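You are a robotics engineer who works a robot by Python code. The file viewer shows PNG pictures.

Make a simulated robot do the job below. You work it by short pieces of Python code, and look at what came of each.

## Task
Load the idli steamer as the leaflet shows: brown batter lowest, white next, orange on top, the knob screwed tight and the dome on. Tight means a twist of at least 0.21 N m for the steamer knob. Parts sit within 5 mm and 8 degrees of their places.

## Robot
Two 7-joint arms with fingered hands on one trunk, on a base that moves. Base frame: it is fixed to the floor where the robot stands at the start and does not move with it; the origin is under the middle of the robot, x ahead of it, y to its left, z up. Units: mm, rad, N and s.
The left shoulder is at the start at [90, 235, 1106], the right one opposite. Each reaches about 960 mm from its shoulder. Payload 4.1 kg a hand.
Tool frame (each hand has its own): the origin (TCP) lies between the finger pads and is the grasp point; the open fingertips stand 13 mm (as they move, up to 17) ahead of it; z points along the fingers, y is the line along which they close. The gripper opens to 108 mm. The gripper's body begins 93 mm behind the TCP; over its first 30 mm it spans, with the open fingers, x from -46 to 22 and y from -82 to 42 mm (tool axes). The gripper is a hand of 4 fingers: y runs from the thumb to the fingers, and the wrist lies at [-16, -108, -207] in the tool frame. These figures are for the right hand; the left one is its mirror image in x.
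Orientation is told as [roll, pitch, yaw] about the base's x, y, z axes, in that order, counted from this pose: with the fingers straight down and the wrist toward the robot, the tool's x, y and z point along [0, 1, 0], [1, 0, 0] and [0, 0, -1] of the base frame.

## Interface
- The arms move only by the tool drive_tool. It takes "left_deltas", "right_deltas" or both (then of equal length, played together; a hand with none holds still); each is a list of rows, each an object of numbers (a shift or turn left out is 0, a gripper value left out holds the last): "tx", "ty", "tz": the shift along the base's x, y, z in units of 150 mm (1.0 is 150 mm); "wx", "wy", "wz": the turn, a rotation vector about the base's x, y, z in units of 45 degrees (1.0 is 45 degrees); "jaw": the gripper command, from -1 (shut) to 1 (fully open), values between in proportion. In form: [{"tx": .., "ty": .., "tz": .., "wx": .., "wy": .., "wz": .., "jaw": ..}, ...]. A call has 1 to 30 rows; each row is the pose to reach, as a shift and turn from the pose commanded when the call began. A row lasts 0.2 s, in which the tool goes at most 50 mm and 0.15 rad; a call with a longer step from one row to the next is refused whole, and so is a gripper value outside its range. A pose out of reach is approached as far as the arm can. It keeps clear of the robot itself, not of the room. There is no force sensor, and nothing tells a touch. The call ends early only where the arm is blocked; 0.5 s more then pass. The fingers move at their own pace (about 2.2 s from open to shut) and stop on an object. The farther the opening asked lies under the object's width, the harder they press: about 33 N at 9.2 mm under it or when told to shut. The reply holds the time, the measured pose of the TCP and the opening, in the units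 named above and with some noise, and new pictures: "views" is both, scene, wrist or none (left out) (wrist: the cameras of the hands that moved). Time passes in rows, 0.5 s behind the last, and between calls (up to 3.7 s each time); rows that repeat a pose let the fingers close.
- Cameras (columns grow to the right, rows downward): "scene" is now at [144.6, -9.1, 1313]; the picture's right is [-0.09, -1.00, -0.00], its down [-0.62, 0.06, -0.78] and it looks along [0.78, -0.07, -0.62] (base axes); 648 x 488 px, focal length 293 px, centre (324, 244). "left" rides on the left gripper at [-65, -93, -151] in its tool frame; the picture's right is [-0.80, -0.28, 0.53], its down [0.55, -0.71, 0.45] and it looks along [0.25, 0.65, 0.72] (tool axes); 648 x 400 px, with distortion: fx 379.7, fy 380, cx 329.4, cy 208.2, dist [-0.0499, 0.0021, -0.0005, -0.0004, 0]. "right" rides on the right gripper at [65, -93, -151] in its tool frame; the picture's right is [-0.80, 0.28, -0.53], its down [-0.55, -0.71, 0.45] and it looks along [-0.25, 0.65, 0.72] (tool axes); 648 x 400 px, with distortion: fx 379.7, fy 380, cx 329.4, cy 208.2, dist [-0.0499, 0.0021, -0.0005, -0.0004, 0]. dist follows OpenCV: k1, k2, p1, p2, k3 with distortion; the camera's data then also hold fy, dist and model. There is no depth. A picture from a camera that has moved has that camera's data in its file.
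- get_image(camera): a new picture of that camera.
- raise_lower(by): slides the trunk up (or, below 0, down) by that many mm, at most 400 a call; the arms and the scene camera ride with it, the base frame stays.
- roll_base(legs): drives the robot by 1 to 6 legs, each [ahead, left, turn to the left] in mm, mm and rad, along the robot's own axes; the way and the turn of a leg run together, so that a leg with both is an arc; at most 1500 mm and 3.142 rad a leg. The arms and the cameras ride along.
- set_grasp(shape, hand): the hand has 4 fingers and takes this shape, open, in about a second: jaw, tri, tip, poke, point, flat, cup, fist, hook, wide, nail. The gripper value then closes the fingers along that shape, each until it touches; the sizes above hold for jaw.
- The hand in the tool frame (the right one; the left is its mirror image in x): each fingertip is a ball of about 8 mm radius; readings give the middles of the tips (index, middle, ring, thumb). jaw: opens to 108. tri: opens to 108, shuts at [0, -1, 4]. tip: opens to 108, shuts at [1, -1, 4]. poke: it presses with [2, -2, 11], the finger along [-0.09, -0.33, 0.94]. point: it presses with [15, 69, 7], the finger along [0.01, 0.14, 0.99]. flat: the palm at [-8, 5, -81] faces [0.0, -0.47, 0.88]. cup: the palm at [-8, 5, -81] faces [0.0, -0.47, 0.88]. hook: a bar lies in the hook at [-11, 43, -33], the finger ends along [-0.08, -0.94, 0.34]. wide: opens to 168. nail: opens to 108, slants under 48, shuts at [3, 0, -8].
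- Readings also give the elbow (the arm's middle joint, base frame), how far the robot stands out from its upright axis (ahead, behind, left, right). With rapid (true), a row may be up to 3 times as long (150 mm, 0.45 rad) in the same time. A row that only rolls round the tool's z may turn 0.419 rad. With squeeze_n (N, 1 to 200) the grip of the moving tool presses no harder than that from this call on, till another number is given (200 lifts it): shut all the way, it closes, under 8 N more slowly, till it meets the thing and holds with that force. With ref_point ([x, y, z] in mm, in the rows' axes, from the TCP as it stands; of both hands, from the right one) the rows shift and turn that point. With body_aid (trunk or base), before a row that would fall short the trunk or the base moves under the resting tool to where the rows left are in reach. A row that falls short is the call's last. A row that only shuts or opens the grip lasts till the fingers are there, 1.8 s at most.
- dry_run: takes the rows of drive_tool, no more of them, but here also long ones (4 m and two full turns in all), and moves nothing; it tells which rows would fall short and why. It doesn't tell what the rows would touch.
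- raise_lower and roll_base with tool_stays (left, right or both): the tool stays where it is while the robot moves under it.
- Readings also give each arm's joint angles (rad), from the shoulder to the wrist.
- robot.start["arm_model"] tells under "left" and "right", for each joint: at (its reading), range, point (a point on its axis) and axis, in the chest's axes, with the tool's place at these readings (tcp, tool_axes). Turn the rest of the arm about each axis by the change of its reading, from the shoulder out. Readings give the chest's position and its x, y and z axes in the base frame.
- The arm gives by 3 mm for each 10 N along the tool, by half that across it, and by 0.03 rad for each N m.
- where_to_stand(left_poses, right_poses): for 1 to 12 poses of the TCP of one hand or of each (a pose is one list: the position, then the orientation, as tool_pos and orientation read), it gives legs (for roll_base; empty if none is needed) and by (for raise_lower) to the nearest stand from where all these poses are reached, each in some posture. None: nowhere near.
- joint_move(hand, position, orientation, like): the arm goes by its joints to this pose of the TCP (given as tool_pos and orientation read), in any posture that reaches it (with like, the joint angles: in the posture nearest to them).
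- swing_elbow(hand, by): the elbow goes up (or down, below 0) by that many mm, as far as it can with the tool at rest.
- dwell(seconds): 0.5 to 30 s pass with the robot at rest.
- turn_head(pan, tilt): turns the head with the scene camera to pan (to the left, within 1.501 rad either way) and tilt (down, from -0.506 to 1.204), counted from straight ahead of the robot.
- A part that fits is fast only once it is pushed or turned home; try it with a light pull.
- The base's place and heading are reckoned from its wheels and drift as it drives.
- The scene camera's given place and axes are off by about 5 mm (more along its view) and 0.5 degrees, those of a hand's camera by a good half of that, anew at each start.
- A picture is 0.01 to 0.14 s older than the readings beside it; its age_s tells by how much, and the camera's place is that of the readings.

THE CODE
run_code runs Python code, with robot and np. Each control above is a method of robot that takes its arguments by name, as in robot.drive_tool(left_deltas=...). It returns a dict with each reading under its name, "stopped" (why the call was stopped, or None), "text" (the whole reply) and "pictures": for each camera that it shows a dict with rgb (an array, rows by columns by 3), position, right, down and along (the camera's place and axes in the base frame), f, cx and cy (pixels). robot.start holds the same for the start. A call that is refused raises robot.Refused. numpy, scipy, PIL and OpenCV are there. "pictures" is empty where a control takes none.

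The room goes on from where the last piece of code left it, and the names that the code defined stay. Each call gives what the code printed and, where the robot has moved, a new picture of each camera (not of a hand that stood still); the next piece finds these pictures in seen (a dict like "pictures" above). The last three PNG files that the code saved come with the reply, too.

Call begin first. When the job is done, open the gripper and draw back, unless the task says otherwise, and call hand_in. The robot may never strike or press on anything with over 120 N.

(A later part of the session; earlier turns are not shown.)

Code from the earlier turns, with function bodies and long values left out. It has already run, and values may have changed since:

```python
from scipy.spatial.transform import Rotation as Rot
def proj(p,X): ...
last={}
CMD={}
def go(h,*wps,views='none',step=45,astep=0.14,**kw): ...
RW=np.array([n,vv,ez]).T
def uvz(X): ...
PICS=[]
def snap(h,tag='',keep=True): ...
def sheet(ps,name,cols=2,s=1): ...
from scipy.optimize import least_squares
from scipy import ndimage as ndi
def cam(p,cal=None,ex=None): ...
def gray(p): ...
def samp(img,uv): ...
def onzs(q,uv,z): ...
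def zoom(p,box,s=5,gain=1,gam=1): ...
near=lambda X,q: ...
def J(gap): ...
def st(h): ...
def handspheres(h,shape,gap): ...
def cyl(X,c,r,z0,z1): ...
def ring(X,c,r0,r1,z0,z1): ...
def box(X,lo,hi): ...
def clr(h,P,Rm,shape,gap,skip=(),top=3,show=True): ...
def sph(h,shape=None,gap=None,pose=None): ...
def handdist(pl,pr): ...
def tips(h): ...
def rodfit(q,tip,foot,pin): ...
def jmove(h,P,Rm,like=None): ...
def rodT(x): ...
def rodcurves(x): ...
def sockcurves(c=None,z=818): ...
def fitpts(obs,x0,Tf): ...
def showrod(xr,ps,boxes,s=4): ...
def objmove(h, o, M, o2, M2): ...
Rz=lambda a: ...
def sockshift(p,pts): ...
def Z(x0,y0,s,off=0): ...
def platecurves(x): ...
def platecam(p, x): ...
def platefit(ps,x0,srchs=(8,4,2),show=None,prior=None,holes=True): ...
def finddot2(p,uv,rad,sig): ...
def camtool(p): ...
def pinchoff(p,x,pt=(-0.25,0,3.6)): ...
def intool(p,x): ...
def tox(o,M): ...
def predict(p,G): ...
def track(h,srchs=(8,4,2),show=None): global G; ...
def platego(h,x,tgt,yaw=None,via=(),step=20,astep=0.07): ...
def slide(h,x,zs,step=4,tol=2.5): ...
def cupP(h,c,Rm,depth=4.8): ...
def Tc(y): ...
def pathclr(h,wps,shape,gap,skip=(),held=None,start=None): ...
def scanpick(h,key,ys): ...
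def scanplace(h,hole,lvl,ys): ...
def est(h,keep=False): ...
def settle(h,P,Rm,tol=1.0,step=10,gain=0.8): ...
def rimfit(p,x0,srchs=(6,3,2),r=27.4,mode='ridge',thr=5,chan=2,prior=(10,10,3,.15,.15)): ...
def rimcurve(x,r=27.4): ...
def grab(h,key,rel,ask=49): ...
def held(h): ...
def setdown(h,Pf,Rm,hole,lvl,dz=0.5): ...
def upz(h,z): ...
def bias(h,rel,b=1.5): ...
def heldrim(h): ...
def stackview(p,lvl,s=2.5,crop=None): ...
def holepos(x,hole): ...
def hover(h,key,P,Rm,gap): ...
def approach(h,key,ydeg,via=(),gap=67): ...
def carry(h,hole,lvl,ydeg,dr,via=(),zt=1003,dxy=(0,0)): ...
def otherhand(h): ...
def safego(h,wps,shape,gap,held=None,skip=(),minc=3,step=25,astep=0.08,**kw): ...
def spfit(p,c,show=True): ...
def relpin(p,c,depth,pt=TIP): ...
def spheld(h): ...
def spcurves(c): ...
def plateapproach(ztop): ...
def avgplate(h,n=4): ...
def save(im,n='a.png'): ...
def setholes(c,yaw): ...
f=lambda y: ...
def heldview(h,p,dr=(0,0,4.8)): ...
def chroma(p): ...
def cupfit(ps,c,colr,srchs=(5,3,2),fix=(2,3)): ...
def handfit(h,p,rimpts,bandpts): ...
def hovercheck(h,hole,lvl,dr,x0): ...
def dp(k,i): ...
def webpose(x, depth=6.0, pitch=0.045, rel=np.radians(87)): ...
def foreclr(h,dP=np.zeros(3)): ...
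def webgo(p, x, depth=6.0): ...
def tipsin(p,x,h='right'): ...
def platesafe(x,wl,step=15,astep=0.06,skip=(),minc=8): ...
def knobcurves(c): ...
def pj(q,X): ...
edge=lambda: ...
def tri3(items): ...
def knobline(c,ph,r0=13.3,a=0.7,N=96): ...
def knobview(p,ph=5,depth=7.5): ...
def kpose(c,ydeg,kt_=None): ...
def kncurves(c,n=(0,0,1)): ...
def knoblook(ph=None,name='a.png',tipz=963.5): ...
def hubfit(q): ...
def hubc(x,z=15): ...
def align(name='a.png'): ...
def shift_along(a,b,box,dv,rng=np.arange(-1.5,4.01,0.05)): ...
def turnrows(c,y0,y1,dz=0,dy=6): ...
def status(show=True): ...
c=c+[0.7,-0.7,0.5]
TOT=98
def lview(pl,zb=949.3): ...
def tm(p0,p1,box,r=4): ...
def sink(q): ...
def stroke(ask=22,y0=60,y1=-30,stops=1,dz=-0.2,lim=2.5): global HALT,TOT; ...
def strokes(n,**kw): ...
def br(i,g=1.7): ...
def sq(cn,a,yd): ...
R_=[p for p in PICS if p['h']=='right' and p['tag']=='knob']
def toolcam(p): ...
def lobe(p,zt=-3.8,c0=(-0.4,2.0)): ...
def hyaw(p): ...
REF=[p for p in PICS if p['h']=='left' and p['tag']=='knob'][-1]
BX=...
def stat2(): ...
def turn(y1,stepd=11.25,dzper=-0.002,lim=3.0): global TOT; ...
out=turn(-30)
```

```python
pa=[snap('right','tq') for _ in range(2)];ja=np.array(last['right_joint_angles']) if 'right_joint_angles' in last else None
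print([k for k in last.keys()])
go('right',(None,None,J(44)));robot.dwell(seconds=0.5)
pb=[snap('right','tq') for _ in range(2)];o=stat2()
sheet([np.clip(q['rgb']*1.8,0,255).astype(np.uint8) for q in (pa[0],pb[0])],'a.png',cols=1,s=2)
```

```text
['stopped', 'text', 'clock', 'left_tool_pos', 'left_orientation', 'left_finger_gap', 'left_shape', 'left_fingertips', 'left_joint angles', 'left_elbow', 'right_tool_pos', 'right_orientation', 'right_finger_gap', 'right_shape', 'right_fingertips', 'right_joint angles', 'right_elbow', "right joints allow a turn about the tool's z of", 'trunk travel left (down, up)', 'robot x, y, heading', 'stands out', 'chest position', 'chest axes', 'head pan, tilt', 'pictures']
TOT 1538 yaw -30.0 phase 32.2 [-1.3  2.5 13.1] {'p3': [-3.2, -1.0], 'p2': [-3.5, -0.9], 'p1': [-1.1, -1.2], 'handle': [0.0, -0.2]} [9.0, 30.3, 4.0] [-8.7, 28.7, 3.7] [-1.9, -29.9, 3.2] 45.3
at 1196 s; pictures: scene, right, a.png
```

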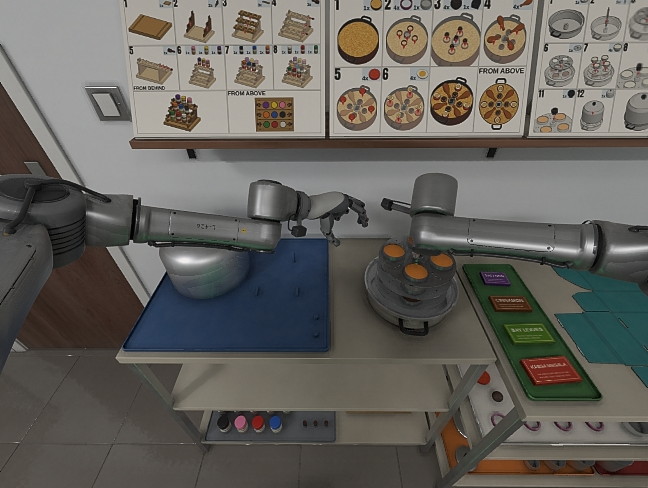

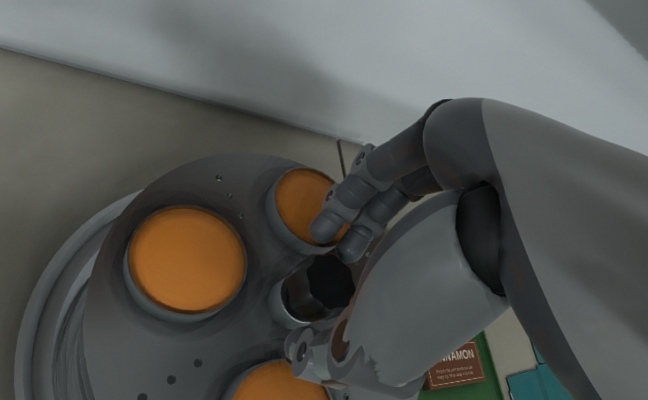

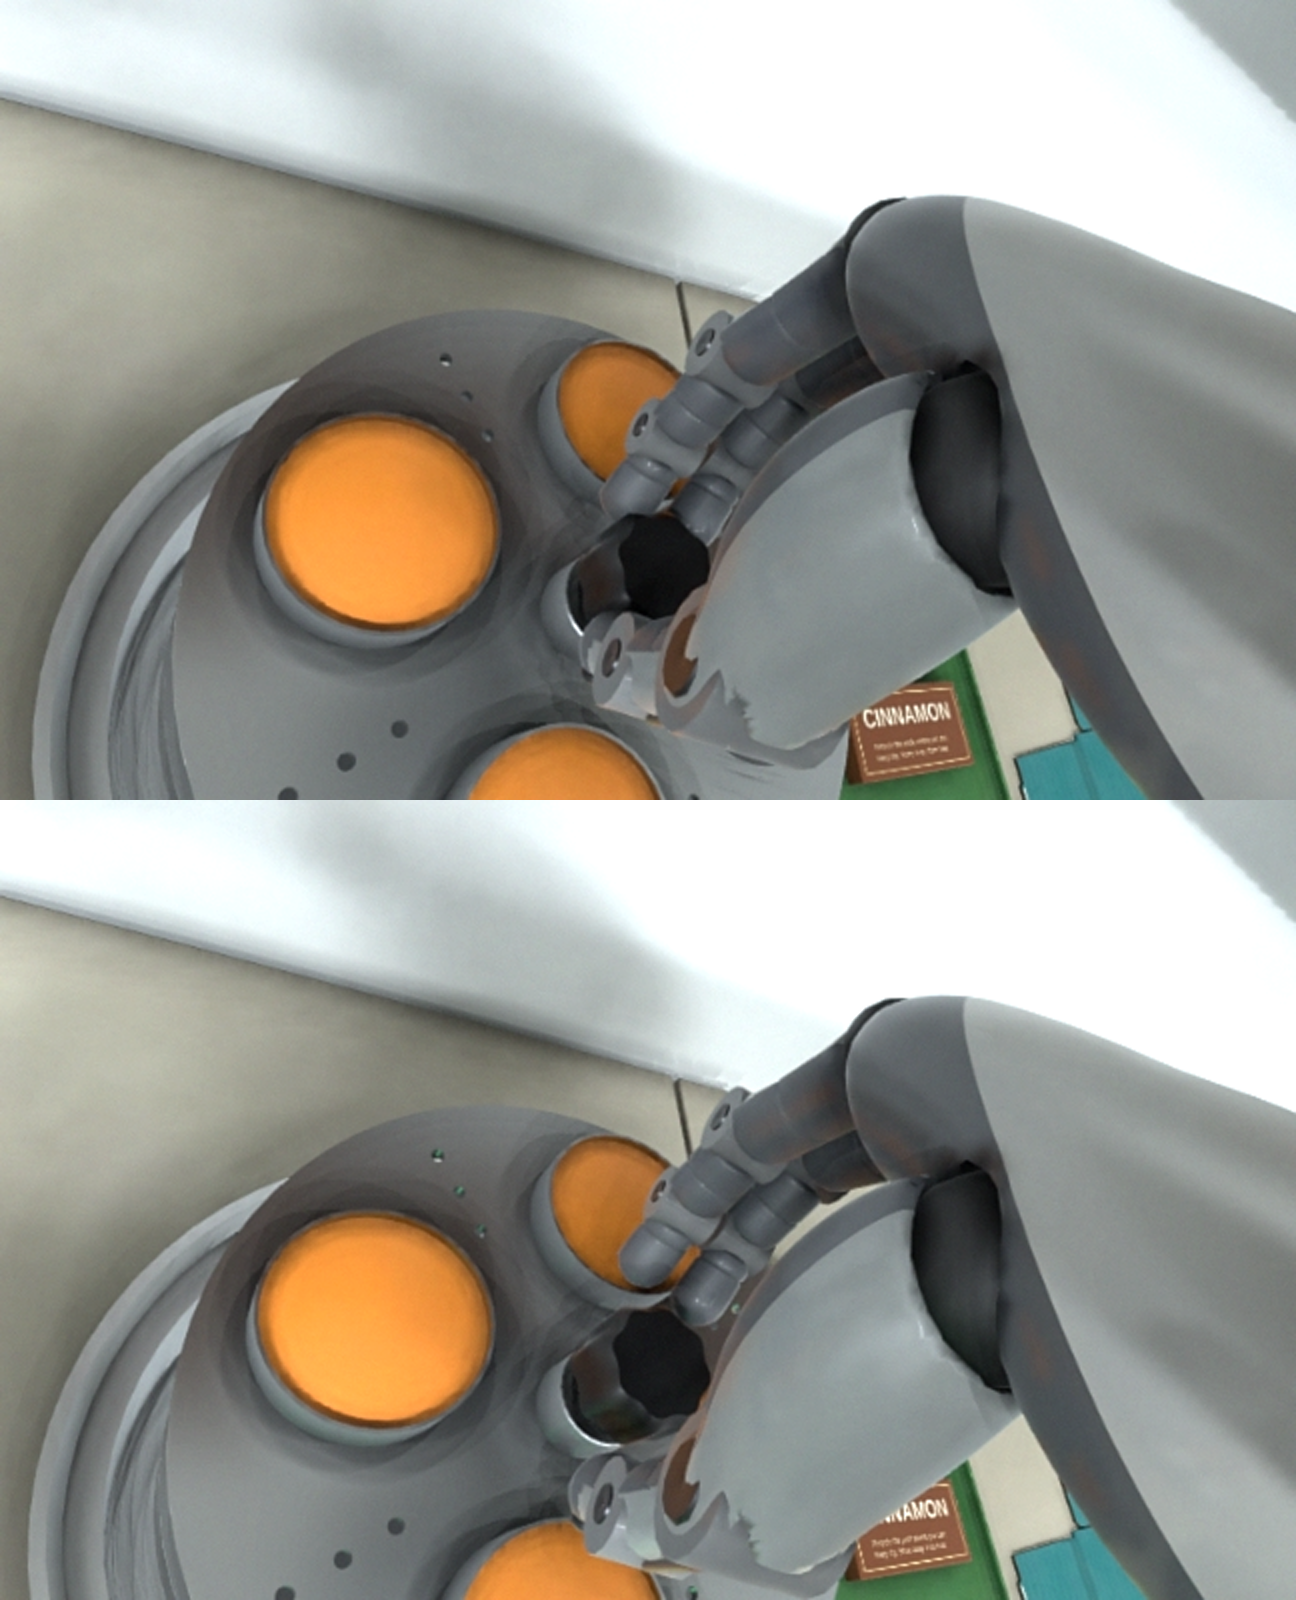

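```python
def springback(a,b,regs):
    # regs: list of (box,z); direct alignment on edge pixels, 6-dof change of the tool
    q=cam(a);ga=ndi.gaussian_filter(np.log(gray(a)+6),0.8);gb=ndi.gaussian_filter(np.log(gray(b)+6),0.8)
    Pt,Rt=camtool(a);XS=[];IA=[];gy,gx=np.gradient(ga);gm=np.hypot(gx,gy)
    for (x0,y0,x1,y1),z in regs:
        m=ndi.binary_dilation(gm[y0:y1,x0:x1]>0.025,iterations=2);yy,xx=np.nonzero(m);uv=np.c_[xx+x0,yy+y0].astype(float)
        if len(uv)>900: uv=uv[np.random.RandomState(0).choice(len(uv),900,replace=False)]
        if len(uv)<10: continue
        XS.append(np.array([onzs(a,u,z) for u in uv]).reshape(-1,3));IA.append(samp(ga,uv))
    def f(x):
        Rr=Rot.from_rotvec(x[3:]).as_matrix();r=[]
        for X,I in zip(XS,IA):
            Y=(X-Pt-x[:3])@Rr+Pt;d=samp(gb,proj(q,Y))-I;r.append(d-d.mean())
        return np.concatenate(r)
    s=least_squares(f,np.zeros(6),loss='soft_l1',f_scale=0.03,x_scale=[1,1,1,.005,.005,.005],diff_step=None)
    print('shift',s.x[:3].round(2),'rot deg',np.degrees(s.x[3:]).round(3),'=> twist about z %.3f Nm'%(-s.x[5]/0.03),'res %.3f'%np.std(s.fun))
    return s.x
RG30=[((5,35,325,140),780),((330,138,348,158),780),((455,340,505,395),800),((505,368,540,398),782),((15,190,130,398),844.8),((210,170,250,225),931),((130,355,210,398),931),((125,203,252,325),943)]
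for a in pa:
    for b in pb: springback(a,b,RG30)
springback(pa[0],pa[1],RG30);springback(pb[0],pb[1],RG30)
```

```text
shift [-55.5 -53.1 -82.7] rot deg [ 10.4 -23.8   5. ] => twist about z -2.889 Nm res 0.235
shift [-58.3 -56.8 -80.7] rot deg [ 10.8 -23.6   5.7] => twist about z -3.318 Nm res 0.235
shift [-46.  -60.4 -91.1] rot deg [ 10.7 -24.3   5.4] => twist about z -3.135 Nm res 0.234
shift [-58.2 -56.5 -84.2] rot deg [ 10.5 -24.1   5.6] => twist about z -3.264 Nm res 0.234
shift [ 44.1 -53.7  15.8] rot deg [4.8 9.4 3.9] => twist about z -2.292 Nm res 0.258
shift [-62.5 -53.9 -83.6] rot deg [ 10.3 -24.6   5.8] => twist about z -3.397 Nm res 0.236
at 1196 s; pictures: none, as the robot has not moved
```

```python
def springback(a,b,regs):
    q=cam(a);ga=ndi.gaussian_filter(np.log(gray(a).astype(float)+6),1.0);gb=ndi.gaussian_filter(np.log(gray(b).astype(float)+6),1.0)
    Pt,Rt=camtool(a);XS=[];IA=[];gy,gx=np.gradient(ga);gm=np.hypot(gx,gy)
    for (x0,y0,x1,y1),z in regs:
        m=ndi.binary_dilation(gm[y0:y1,x0:x1]>0.025,iterations=2);yy,xx=np.nonzero(m);uv=np.c_[xx+x0,yy+y0].astype(float)
        if len(uv)>900: uv=uv[np.random.RandomState(0).choice(len(uv),900,replace=False)]
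        if len(uv)<10: continue
        X=onzs(q,uv,z);XS.append(X);IA.append(samp(ga,proj(q,X)))
    def f(x):
        Rr=Rot.from_rotvec(x[3:]*0.005).as_matrix();r=[]
        for X,I in zip(XS,IA):
            Y=(X-Pt-x[:3])@Rr+Pt;d=samp(gb,proj(q,Y))-I;r.append(d-d.mean())
        return np.concatenate(r)
    def jac(x): return np.stack([(f(x+0.1*e)-f(x-0.1*e))/0.2 for e in np.eye(6)],1)
    s=least_squares(f,np.zeros(6),jac=jac,loss='soft_l1',f_scale=0.03);x=s.x*[1,1,1,.005,.005,.005]
    print('shift',x[:3].round(2).tolist(),'rot deg',np.degrees(x[3:]).round(2).tolist(),'=> twist about z %.3f Nm'%(-x[5]/0.03),'res %.3f'%np.std(s.fun))
    return x
for a in pa:
    for b in pb: springback(a,b,RG30)
springback(pa[0],pa[1],RG30);springback(pb[0],pb[1],RG30)
print('static only');springback(pa[1],pb[1],RG30[:5])
```

```text
shift [-0.68, -1.15, 0.13] rot deg [-0.01, 0.1, -0.19] => twist about z 0.113 Nm res 0.059
shift [-0.68, -1.15, 0.13] rot deg [-0.01, 0.1, -0.19] => twist about z 0.113 Nm res 0.059
shift [-0.69, -1.19, 0.17] rot deg [-0.0, 0.1, -0.19] => twist about z 0.113 Nm res 0.060
shift [-0.69, -1.19, 0.18] rot deg [0.0, 0.1, -0.19] => twist about z 0.112 Nm res 0.060
shift [0.0, -0.0, -0.0] rot deg [0.0, 0.0, 0.0] => twist about z -0.000 Nm res 0.006
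shift [0.0, 0.0, 0.0] rot deg [0.0, -0.0, 0.0] => twist about z -0.000 Nm res 0.005
static only
shift [-0.46, -1.14, 0.04] rot deg [-0.02, 0.13, -0.2] => twist about z 0.118 Nm res 0.066
at 1196 s; pictures: none, as the robot has not moved
```

```python
def yawnow(): return np.degrees(np.arctan2(*uvz(CMD['right'][1][:,1])[1::-1]))
go('right',*turnrows(c,yawnow(),58,0,7.5));o0=stat2()
go('right',(None,None,J(14)),squeeze_n=200);o1=stat2()
out=turn(35.5,7.5)
sheet([zoom(o[1],(270,230,370,330),3,gain=2.4) for o in [o0,o1]+out],'a.png',cols=6)
```

```text
TOT 1538 yaw 58.0 phase 30.3 [ 2.4  0.2 13. ] {'p3': [-3.0, -0.9], 'p2': [-3.2, -0.6], 'p1': [-0.9, -1.0], 'handle': [0.1, -0.2]} [9.0, 30.3, 4.0] [-8.7, 28.7, 3.7] [-1.9, -29.9, 3.2] 45.4
TOT 1538 yaw 58.0 phase 31.2 [ 2.4  1.4 13.2] {'p3': [-2.2, 0.0], 'p2': [-2.6, 0.0], 'p1': [-0.4, -0.8], 'handle': [0.0, 0.1]} [8.5, 18.8, 3.9] [-10.4, 17.6, 4.2] [-0.9, -20.0, 2.0] 26.1
TOT 1546 yaw 50.5 phase 26.0 [ 2.   0.9 13.1] {'p3': [-4.8, 0.4], 'p2': [-4.8, 0.1], 'p1': [-2.2, -0.2], 'handle': [0.1, 0.0]} [10.0, 17.8, 4.4] [-9.0, 18.3, 3.5] [-1.0, -20.5, 2.5] 22.1
TOT 1553 yaw 43.0 phase 24.5 [ 2.3  1.1 13.1] {'p3': [-4.9, 0.9], 'p2': [-5.2, 0.8], 'p1': [-1.9, 0.0], 'handle': [0.0, 0.0]} [10.0, 17.8, 4.4] [-10.2, 17.8, 4.1] [-0.7, -19.7, 2.7] 20.4
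TOT 1560 yaw 35.5 phase 24.1 [ 2.1  1.  13. ] {'p3': [-4.8, 0.9], 'p2': [-4.8, 0.8], 'p1': [-2.0, 0.0], 'handle': [0.0, -0.2]} [8.6, 19.4, 3.1] [-10.2, 17.8, 4.1] [-1.2, -20.8, 3.2] 20.4
at 1202 s; pictures: scene, right, a.png
```

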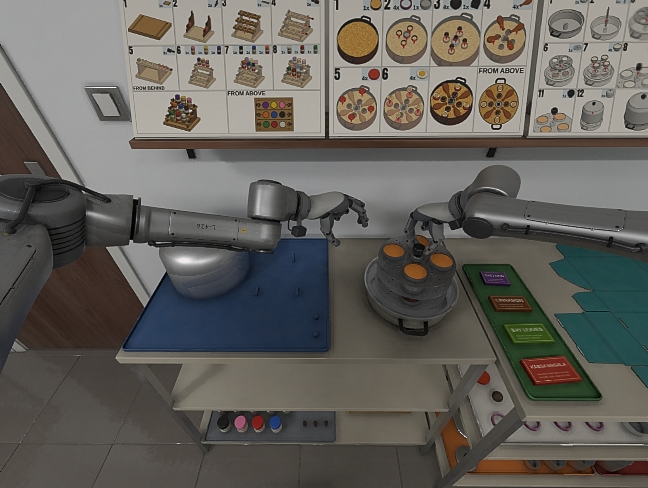

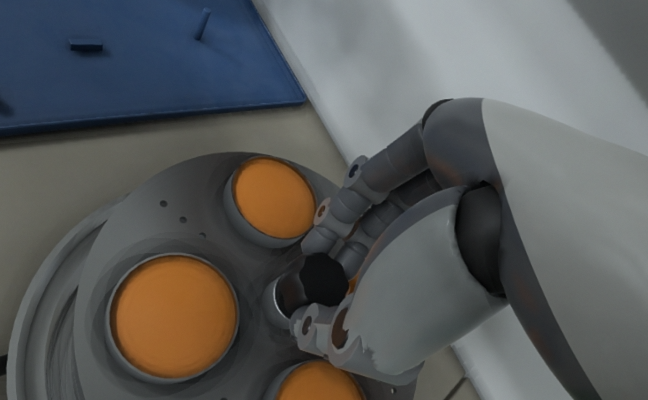

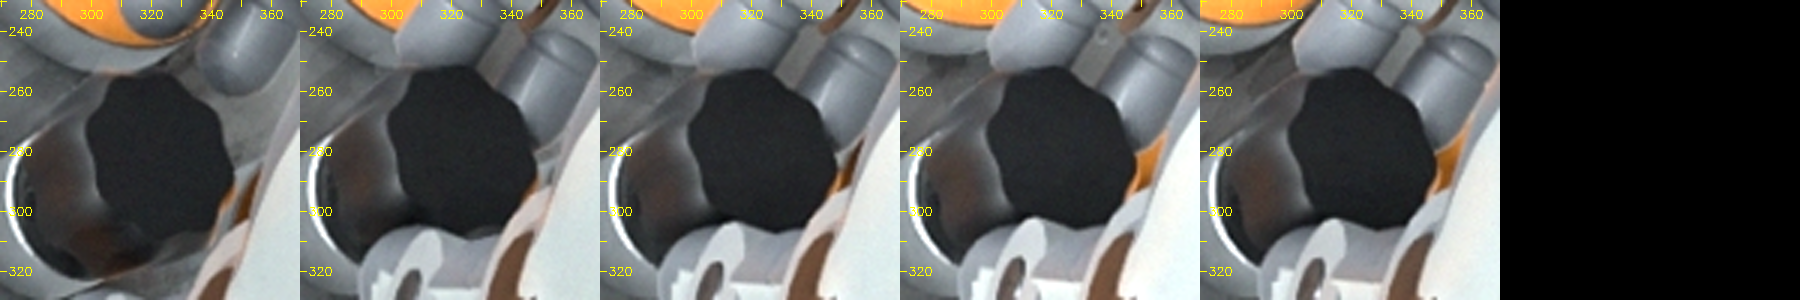

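```python
out=turn(13,7.5)
def release(gap=44):
    a=snap('right','tq');go('right',(None,None,J(gap)));robot.dwell(seconds=0.5);b=snap('right','tq');o=stat2();return a,b
a,b=release()
sheet([np.clip(q['rgb']*1.8,0,255).astype(np.uint8) for q in (a,b)],'a.png',cols=1,s=2)
```

```text
TOT 1568 yaw 28.0 phase 22.3 [ 2.4  1.  13. ] {'p3': [-4.8, 1.2], 'p2': [-4.6, 1.0], 'p1': [-1.9, 0.2], 'handle': [0.0, 0.2]} [9.7, 18.7, 4.9] [-8.7, 17.6, 4.1] [-1.2, -20.8, 3.2] 20.9
TOT 1576 yaw 20.5 phase 22.7 [ 2.1  1.  13. ] {'p3': [-5.6, 1.6], 'p2': [-5.9, 1.5], 'p1': [-2.2, 0.4], 'handle': [0.0, -0.1]} [9.7, 18.7, 4.9] [-8.7, 17.6, 4.1] [-1.2, -20.8, 3.2] 21.1
TOT 1583 yaw 13.0 phase 22.1 [ 2.2  0.8 13. ] {'p3': [-5.2, 1.8], 'p2': [-4.9, 1.5], 'p1': [-2.0, 0.6], 'handle': [0.1, 0.0]} [9.7, 18.7, 4.9] [-8.7, 17.6, 4.1] [-1.2, -20.8, 3.2] 21.3
TOT 1583 yaw 13.0 phase 20.4 [ 0.1 -0.4 13. ] {'p3': [-3.5, -0.5], 'p2': [-3.9, -0.4], 'p1': [-1.2, -1.0], 'handle': [-0.1, 0.0]} [10.5, 29.4, 3.8] [-8.6, 30.3, 4.3] [-3.4, -30.1, 2.2] 45.1
at 1207 s; pictures: scene, right, a.png
```

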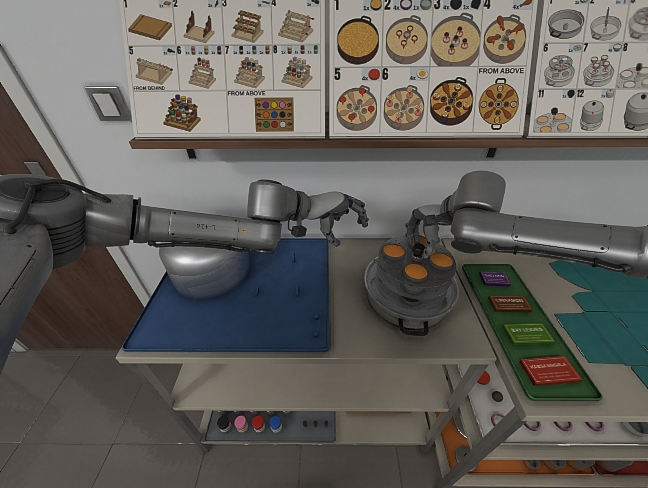

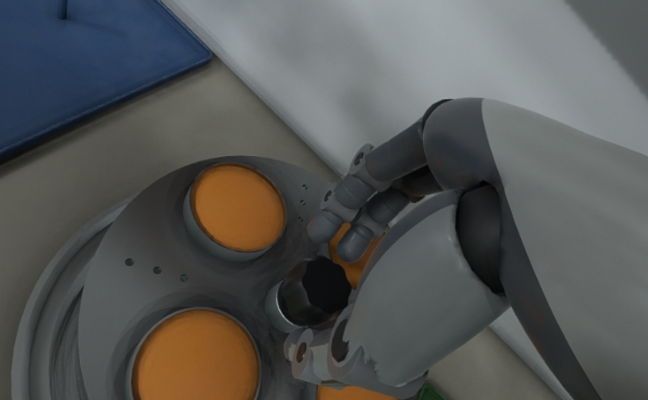

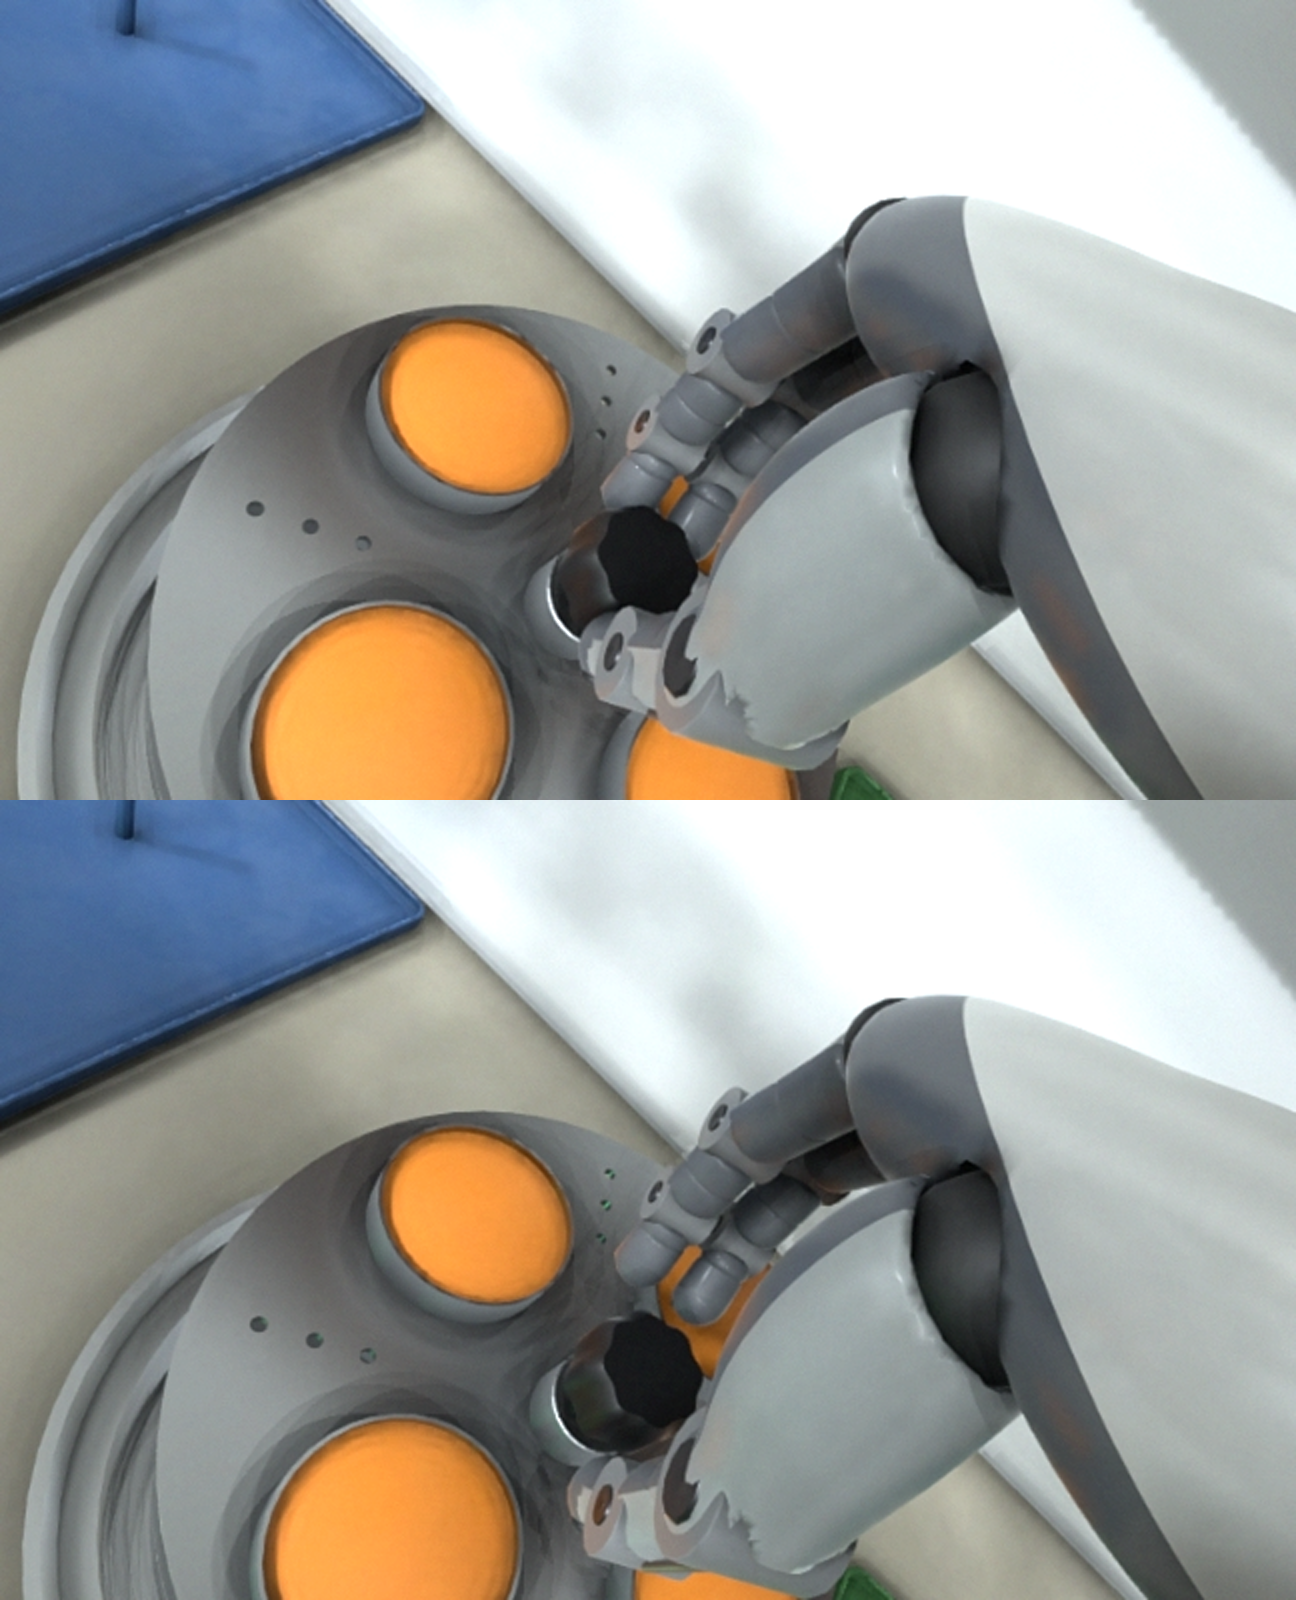

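```python
RG13=[((5,60,225,175),792),((150,5,225,70),792),((52,3,75,24),790),((225,60,320,165),780),((490,330,560,395),780),((420,375,455,398),792),((5,205,100,398),844.8)]
springback(a,b,RG13);springback(a,b,RG13[:-1])
o=snap('left','knob');sink(o)
```

```text
shift [0.04, 2.03, 0.5] rot deg [0.0, -0.1, -0.25] => twist about z 0.144 Nm res 0.050
shift [0.03, 2.39, 0.29] rot deg [-0.03, -0.12, -0.28] => twist about z 0.162 Nm res 0.049
   sink mm 2.69 px [2.125, 3.375] [0.875, 0.375] 0.963
at 1207 s; pictures: none, as the robot has not moved
```

```python
c[:2]+=[-2.1,-2.0];KT=np.array([-0.1,0.4,-3.8])
def firm(y0,y1,ask=12,stepd=11.25):
    go('right',*turnrows(c,yawnow(),y0,0,7.5));o0=stat2()
    go('right',(None,None,J(ask)));robot.dwell(seconds=0.8);o1=stat2()
    return [o0,o1]+turn(y1,stepd,-0.001,lim=4.5)
out=firm(66,13)
a,b=release();springback(a,b,RG13);springback(a,b,RG13[:-1])
sheet([zoom(o[1],(270,230,370,330),3,gain=2.4) for o in out],'a.png',cols=4)
```

```text
TOT 1583 yaw 66.0 phase 28.6 [ 0.8  1.9 13.1] {'p3': [-3.9, 0.0], 'p2': [-4.9, 0.2], 'p1': [-1.2, -0.8], 'handle': [0.0, 0.1]} [10.5, 29.4, 3.8] [-10.3, 30.3, 4.1] [-3.4, -30.1, 2.2] 45.2
TOT 1583 yaw 66.0 phase 31.2 [ 1.3  1.8 12.5] {'p3': [-4.6, 0.0], 'p2': [-4.9, 0.0], 'p1': [-2.0, -0.6], 'handle': [0.0, 0.0]} [9.5, 17.1, 3.7] [-11.8, 17.6, 4.2] [-1.1, -20.0, 2.9] 20.0
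TOT 1594 yaw 55.4 phase 26.5 [ 0.9  1.4 12.9] {'p3': [-6.1, 0.4], 'p2': [-6.0, 0.2], 'p1': [-2.8, -0.5], 'handle': [-0.1, -0.1]} [9.9, 17.3, 3.4] [-11.2, 17.9, 4.4] [-1.1, -20.0, 2.9] 20.0
TOT 1604 yaw 44.8 phase 24.9 [ 1.3  1.3 12.9] {'p3': [-6.4, 1.0], 'p2': [-7.2, 0.9], 'p1': [-3.1, 0.0], 'handle': [-0.1, -0.1]} [9.9, 17.3, 3.4] [-11.5, 18.2, 3.8] [-1.1, -20.0, 2.9] 19.9
TOT 1615 yaw 34.2 phase 21.2 [ 1.8  1.1 13. ] {'p3': [-6.2, 0.6], 'p2': [-7.0, 0.5], 'p1': [-2.9, -0.5], 'handle': [0.1, -0.5]} [11.8, 18.0, 4.1] [-7.3, 18.8, 5.3] [-1.5, -20.7, 3.4] 19.9
TOT 1625 yaw 23.6 phase 7.0 [ 1.3  1.5 12.4] {'p3': [-6.4, 0.1], 'p2': [-6.6, 0.0], 'p1': [-3.0, -0.6], 'handle': [0.0, -0.4]} [10.6, 17.8, 4.0] [-8.5, 20.0, 5.0] [-1.2, -20.7, 2.8] 19.6
TOT 1636 yaw 13.0 phase 6.9 [ 0.8  1.8 12.2] {'p3': [-6.2, 0.2], 'p2': [-6.4, 0.1], 'p1': [-3.0, -0.6], 'handle': [0.0, -0.4]} [10.6, 17.8, 4.0] [-8.5, 20.0, 5.0] [-1.2, -20.7, 2.8] 19.6
TOT 1636 yaw 13.0 phase 4.1 [ 1.7  1.1 13. ] {'p3': [-3.4, -0.6], 'p2': [-4.0, -0.4], 'p1': [-1.4, -1.0], 'handle': [0.0, -0.2]} [9.6, 30.0, 4.4] [-9.0, 30.0, 3.4] [-2.3, -30.8, 3.4] 43.3
shift [0.14, -1.35, -0.72] rot deg [-0.14, -0.05, -0.54] => twist about z 0.315 Nm res 0.049
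shift [-0.85, -0.67, -1.2] rot deg [-0.2, -0.22, -0.64] => twist about z 0.374 Nm res 0.052
at 1219 s; pictures: scene, a.png
```

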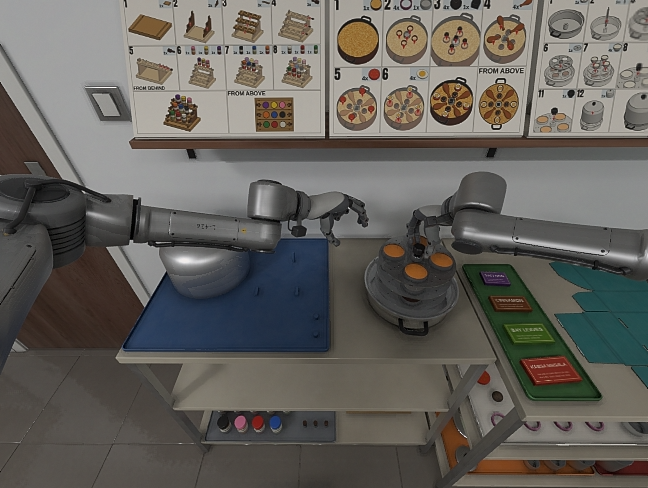

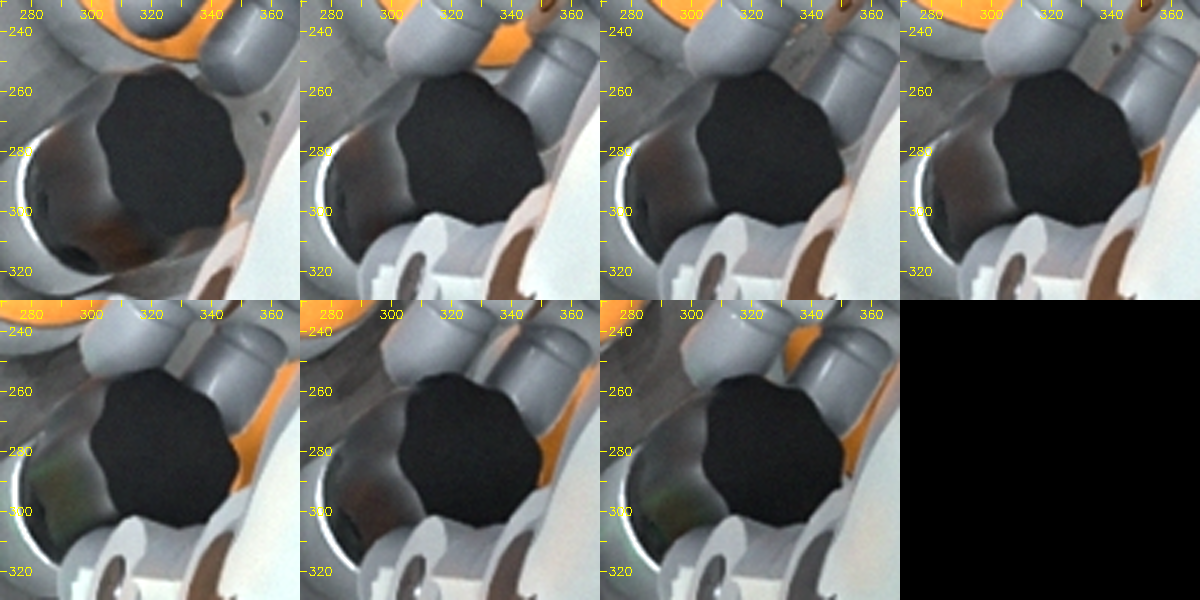

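```python
out=firm(38,13,stepd=6.25)
a,b=release();springback(a,b,RG13);springback(a,b,RG13[:-1])
sheet([zoom(o[1],(270,230,370,330),3,gain=2.4) for o in out],'a.png',cols=3)
```

```text
TOT 1636 yaw 38.0 phase 29.2 [ 1.7  1.7 13.1] {'p3': [-3.1, -0.5], 'p2': [-3.9, -0.2], 'p1': [-1.1, -1.0], 'handle': [0.0, 0.0]} [9.6, 30.0, 4.4] [-8.8, 29.3, 3.8] [-2.4, -30.9, 3.2] 44.4
TOT 1636 yaw 38.0 phase 30.6 [ 1.6  2.  12.9] {'p3': [-4.9, 0.5], 'p2': [-5.4, 0.4], 'p1': [-2.4, -0.2], 'handle': [0.0, 0.0]} [10.1, 18.7, 2.8] [-11.6, 18.6, 3.9] [-1.6, -19.4, 4.1] 20.8
TOT 1642 yaw 31.8 phase 25.1 [ 2.4  1.1 12.9] {'p3': [-5.6, 0.9], 'p2': [-6.1, 0.9], 'p1': [-2.6, 0.1], 'handle': [0.1, 0.0]} [10.5, 19.0, 4.2] [-8.8, 19.7, 3.7] [-1.6, -19.4, 4.1] 19.5
TOT 1648 yaw 25.5 phase 22.4 [ 2.8  1.1 13. ] {'p3': [-6.1, 1.1], 'p2': [-6.2, 1.1], 'p1': [-2.8, 0.2], 'handle': [0.0, 0.0]} [9.1, 19.5, 4.0] [-8.8, 19.7, 3.7] [-1.6, -19.4, 4.1] 19.5
TOT 1655 yaw 19.2 phase 18.8 [ 3.4  1.4 13. ] {'p3': [-6.1, 1.2], 'p2': [-6.2, 1.1], 'p1': [-2.9, 0.4], 'handle': [0.1, -0.1]} [10.4, 19.0, 5.5] [-10.5, 17.1, 4.3] [-1.6, -19.4, 4.1] 19.6
TOT 1661 yaw 13.0 phase 15.1 [ 3.6  1.3 13. ] {'p3': [-6.2, 1.6], 'p2': [-5.9, 1.5], 'p1': [-2.8, 0.8], 'handle': [0.1, -0.1]} [10.3, 19.4, 4.5] [-8.1, 18.1, 4.1] [-1.6, -19.4, 4.1] 19.6
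TOT 1661 yaw 13.0 phase 12.4 [ 2.4  0.2 12.9] {'p3': [-3.5, -0.5], 'p2': [-4.5, -0.1], 'p1': [-1.5, -0.9], 'handle': [0.0, -0.2]} [9.5, 29.9, 5.7] [-9.8, 29.9, 4.2] [-2.8, -31.1, 3.3] 44.2
shift [0.08, 1.75, 0.39] rot deg [-0.09, -0.03, -0.48] => twist about z 0.282 Nm res 0.050
shift [-0.72, 3.04, -0.42] rot deg [-0.21, -0.21, -0.63] => twist about z 0.364 Nm res 0.049
at 1229 s; pictures: scene, a.png
```

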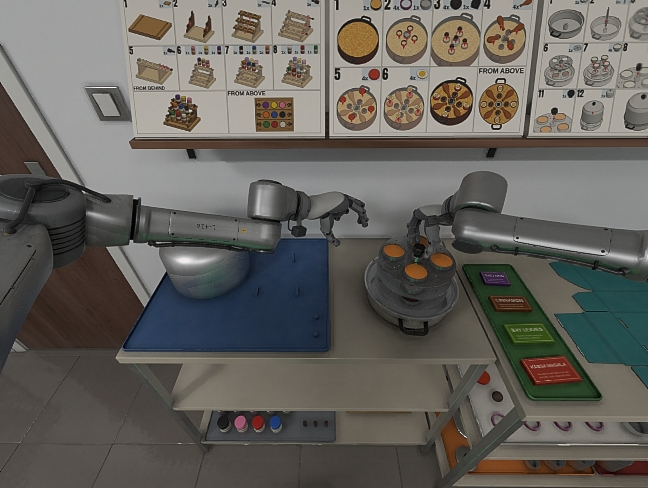

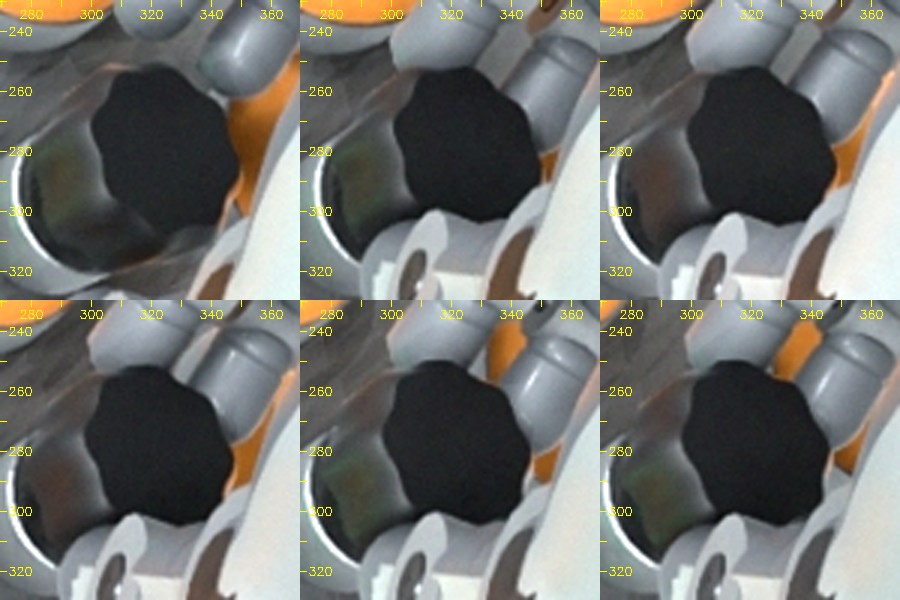

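```python
c[:2]+=[0.0,-0.6]
out=firm(31,-2,ask=8,stepd=8.25)
go('right',(None,None,None)) if False else None
a=snap('right','tq');a2,b=release()
sheet([np.clip(q['rgb']*1.8,0,255).astype(np.uint8) for q in (a,b)],'a.png',cols=2,s=1)
sheet([zoom(o[1],(270,230,370,330),3,gain=2.4) for o in out],'b.png',cols=3)
```

```text
TOT 1661 yaw 31.0 phase 30.1 [ 3.3  1.1 13. ] {'p3': [-4.1, -0.2], 'p2': [-5.0, 0.0], 'p1': [-1.2, -1.0], 'handle': [0.1, -0.1]} [9.5, 29.9, 5.7] [-9.8, 29.9, 4.2] [-2.1, -30.0, 2.4] 43.7
TOT 1661 yaw 31.0 phase 29.9 [ 3.8  0.3 13.1] {'p3': [-0.1, -1.0], 'p2': [-1.5, -0.5], 'p1': [0.8, -1.1], 'handle': [0.1, -0.1]} [9.9, 19.8, 4.5] [-9.0, 18.6, 3.9] [-0.1, -20.7, 2.8] 22.3
TOT 1669 yaw 22.8 phase 22.2 [ 4.7  1.  13.1] {'p3': [-3.0, 1.4], 'p2': [-3.9, 1.6], 'p1': [-0.4, 0.2], 'handle': [0.0, 0.0]} [13.6, 18.4, 5.2] [-8.5, 17.1, 4.3] [-0.4, -18.6, 3.1] 17.5
TOT 1677 yaw 14.5 phase 21.7 [ 4.2  0.9 13. ] {'p3': [-5.2, 1.5], 'p2': [-6.1, 1.6], 'p1': [-2.5, 0.6], 'handle': [0.0, 0.0]} [9.4, 18.9, 6.0] [-8.5, 17.1, 4.3] [-1.0, -19.8, 2.5] 18.1
TOT 1686 yaw 6.3 phase 20.8 [ 4.2  0.8 13. ] {'p3': [-5.2, 1.5], 'p2': [-6.2, 1.5], 'p1': [-2.9, 0.6], 'handle': [0.0, 0.0]} [9.4, 18.9, 6.0] [-8.5, 17.1, 4.3] [-1.0, -19.8, 2.5] 18.1
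TOT 1694 yaw -2.0 phase 19.1 [ 4.7  0.6 13. ] {'p3': [-6.4, 1.8], 'p2': [-7.0, 1.8], 'p1': [-3.2, 0.9], 'handle': [-0.1, 0.2]} [9.4, 18.9, 6.0] [-8.5, 17.1, 4.3] [-1.0, -19.8, 2.5] 17.9
TOT 1694 yaw -2.0 phase 16.7 [ 2.9  0.5 13. ] {'p3': [-4.0, -0.2], 'p2': [-4.8, 0.0], 'p1': [-1.8, -0.8], 'handle': [0.0, -0.1]} [9.7, 29.2, 4.1] [-9.2, 30.3, 3.8] [-3.4, -31.1, 3.0] 44.6
at 1238 s; pictures: scene, right, a.png, b.png
```

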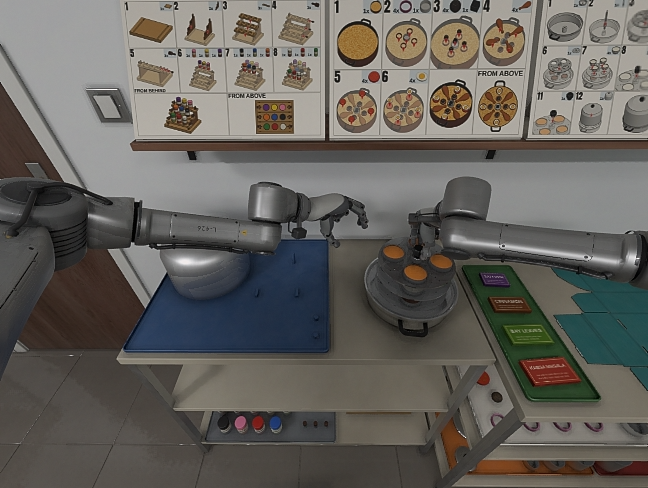

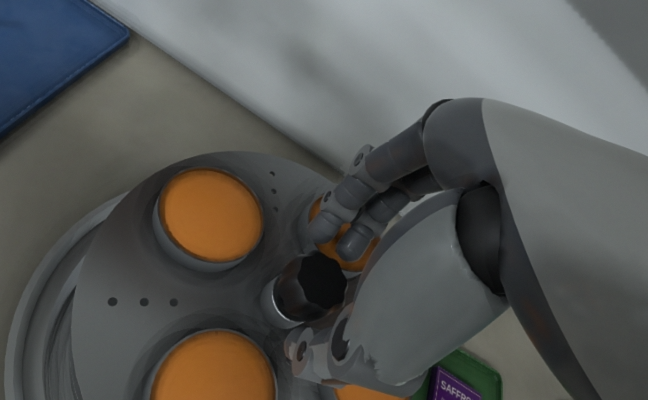

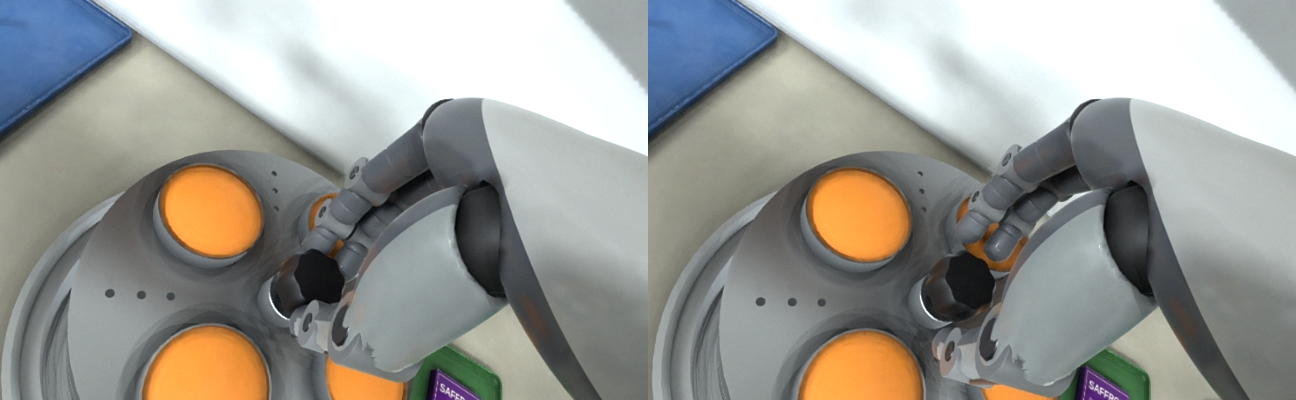

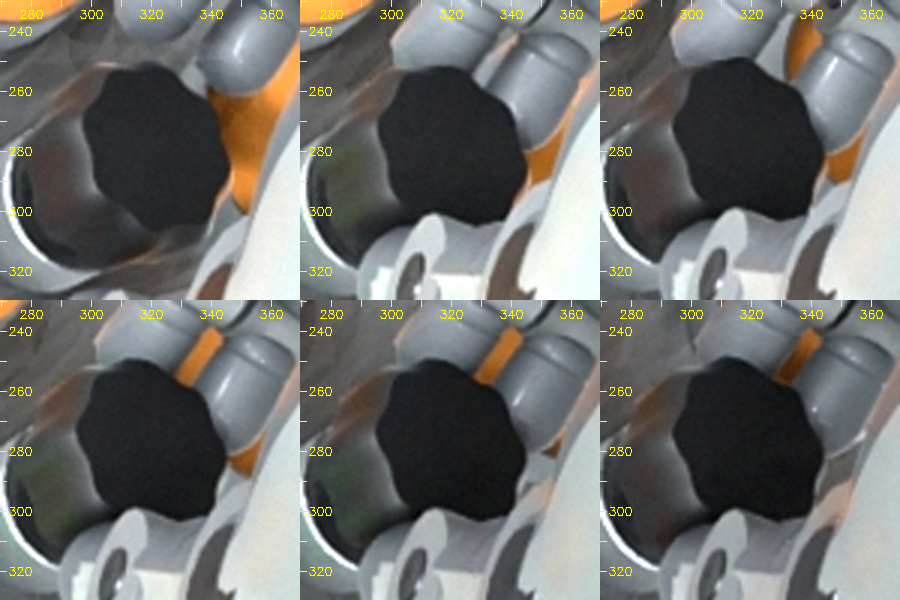

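```python
RG2=[((3,25,140,150),792),((90,3,140,45),792),((140,30,330,160),780),((432,345,505,398),797),((515,310,590,398),780),((2,195,105,398),844.8)]
springback(a2,b,RG2);springback(a2,b,RG2[:-1]);springback(a,a2,RG2)
sink(snap('left','knob'))
```

```text
shift [-1.21, 2.08, -1.24] rot deg [-0.2, -0.32, -0.61] => twist about z 0.356 Nm res 0.080
shift [-0.24, 4.28, -1.17] rot deg [-0.41, -0.15, -0.88] => twist about z 0.513 Nm res 0.083
shift [-0.01, 0.01, -0.02] rot deg [-0.0, -0.0, -0.0] => twist about z 0.000 Nm res 0.005
   sink mm 2.74 px [2.125, 3.5] [1.0, 0.375] 0.994
at 1238 s; pictures: none, as the robot has not moved
```

```python
c[:2]+=[0.0,0.7]
out=firm(55,13,ask=8,stepd=7)
a,b=release();springback(a,b,RG13);springback(a,b,RG13[:-1])
sheet([zoom(o[1],(270,230,370,330),3,gain=2.4) for o in out],'b.png',cols=4)
```

```text
TOT 1694 yaw 55.0 phase 28.9 [ 2.1  1.6 13. ] {'p3': [-3.5, -0.2], 'p2': [-4.5, 0.1], 'p1': [-1.4, -0.8], 'handle': [0.1, 0.0]} [9.7, 29.2, 4.1] [-9.2, 30.3, 3.8] [-2.2, -30.0, 2.7] 44.6
TOT 1694 yaw 55.0 phase 26.6 [ 1.7  2.1 12.9] {'p3': [-0.9, -1.2], 'p2': [-2.2, -0.6], 'p1': [0.4, -1.4], 'handle': [0.1, -0.1]} [11.0, 19.2, 4.2] [-10.5, 19.3, 4.2] [-1.5, -20.1, 2.1] 21.2
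TOT 1701 yaw 48.0 phase 23.2 [ 1.7  1.9 12.9] {'p3': [-5.5, 0.9], 'p2': [-6.2, 1.0], 'p1': [-3.0, 0.2], 'handle': [0.0, 0.0]} [10.3, 18.4, 4.1] [-10.0, 17.9, 2.7] [-0.9, -19.5, 2.4] 20.7
TOT 1708 yaw 41.0 phase 18.7 [ 1.7  1.9 12.8] {'p3': [-6.0, 1.0], 'p2': [-7.1, 1.0], 'p1': [-3.1, 0.1], 'handle': [0.1, -0.1]} [10.3, 17.9, 3.4] [-10.8, 19.6, 4.9] [-0.9, -19.5, 2.4] 20.0
TOT 1715 yaw 34.0 phase 16.5 [ 1.4  1.6 12.9] {'p3': [-6.5, 0.9], 'p2': [-7.1, 0.9], 'p1': [-3.8, 0.0], 'handle': [0.0, -0.4]} [10.3, 17.9, 3.4] [-10.1, 18.1, 3.8] [-0.9, -19.5, 2.4] 20.4
TOT 1722 yaw 27.0 phase 14.5 [ 1.5  1.2 12.9] {'p3': [-7.0, 1.1], 'p2': [-7.0, 0.9], 'p1': [-3.9, 0.1], 'handle': [0.0, -0.1]} [10.3, 17.9, 3.4] [-10.1, 18.1, 3.8] [-0.9, -19.5, 2.4] 20.1
TOT 1729 yaw 20.0 phase 12.5 [ 1.5  1.3 12.9] {'p3': [-7.1, 1.0], 'p2': [-7.2, 0.9], 'p1': [-3.8, 0.0], 'handle': [0.1, -0.5]} [10.3, 17.9, 3.4] [-10.4, 19.5, 4.0] [-0.9, -19.5, 2.4] 20.2
TOT 1736 yaw 13.0 phase 11.8 [ 1.3  1.2 12.9] {'p3': [-6.8, 1.0], 'p2': [-7.1, 0.8], 'p1': [-3.9, 0.0], 'handle': [0.1, -0.5]} [10.3, 17.9, 3.4] [-10.4, 19.5, 4.0] [-0.9, -19.5, 2.4] 20.2
TOT 1736 yaw 13.0 phase 8.0 [ 2.   1.1 13.1] {'p3': [-3.6, -0.4], 'p2': [-4.6, 0.0], 'p1': [-1.8, -0.8], 'handle': [0.0, -0.2]} [10.3, 30.0, 4.6] [-10.2, 30.5, 3.8] [-2.8, -31.1, 2.9] 44.3
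shift [0.33, -0.17, -0.63] rot deg [-0.19, -0.07, -0.84] => twist about z 0.486 Nm res 0.057
shift [-0.67, 1.34, -1.65] rot deg [-0.34, -0.31, -1.0] => twist about z 0.581 Nm res 0.058
at 1249 s; pictures: scene, right, b.png
```

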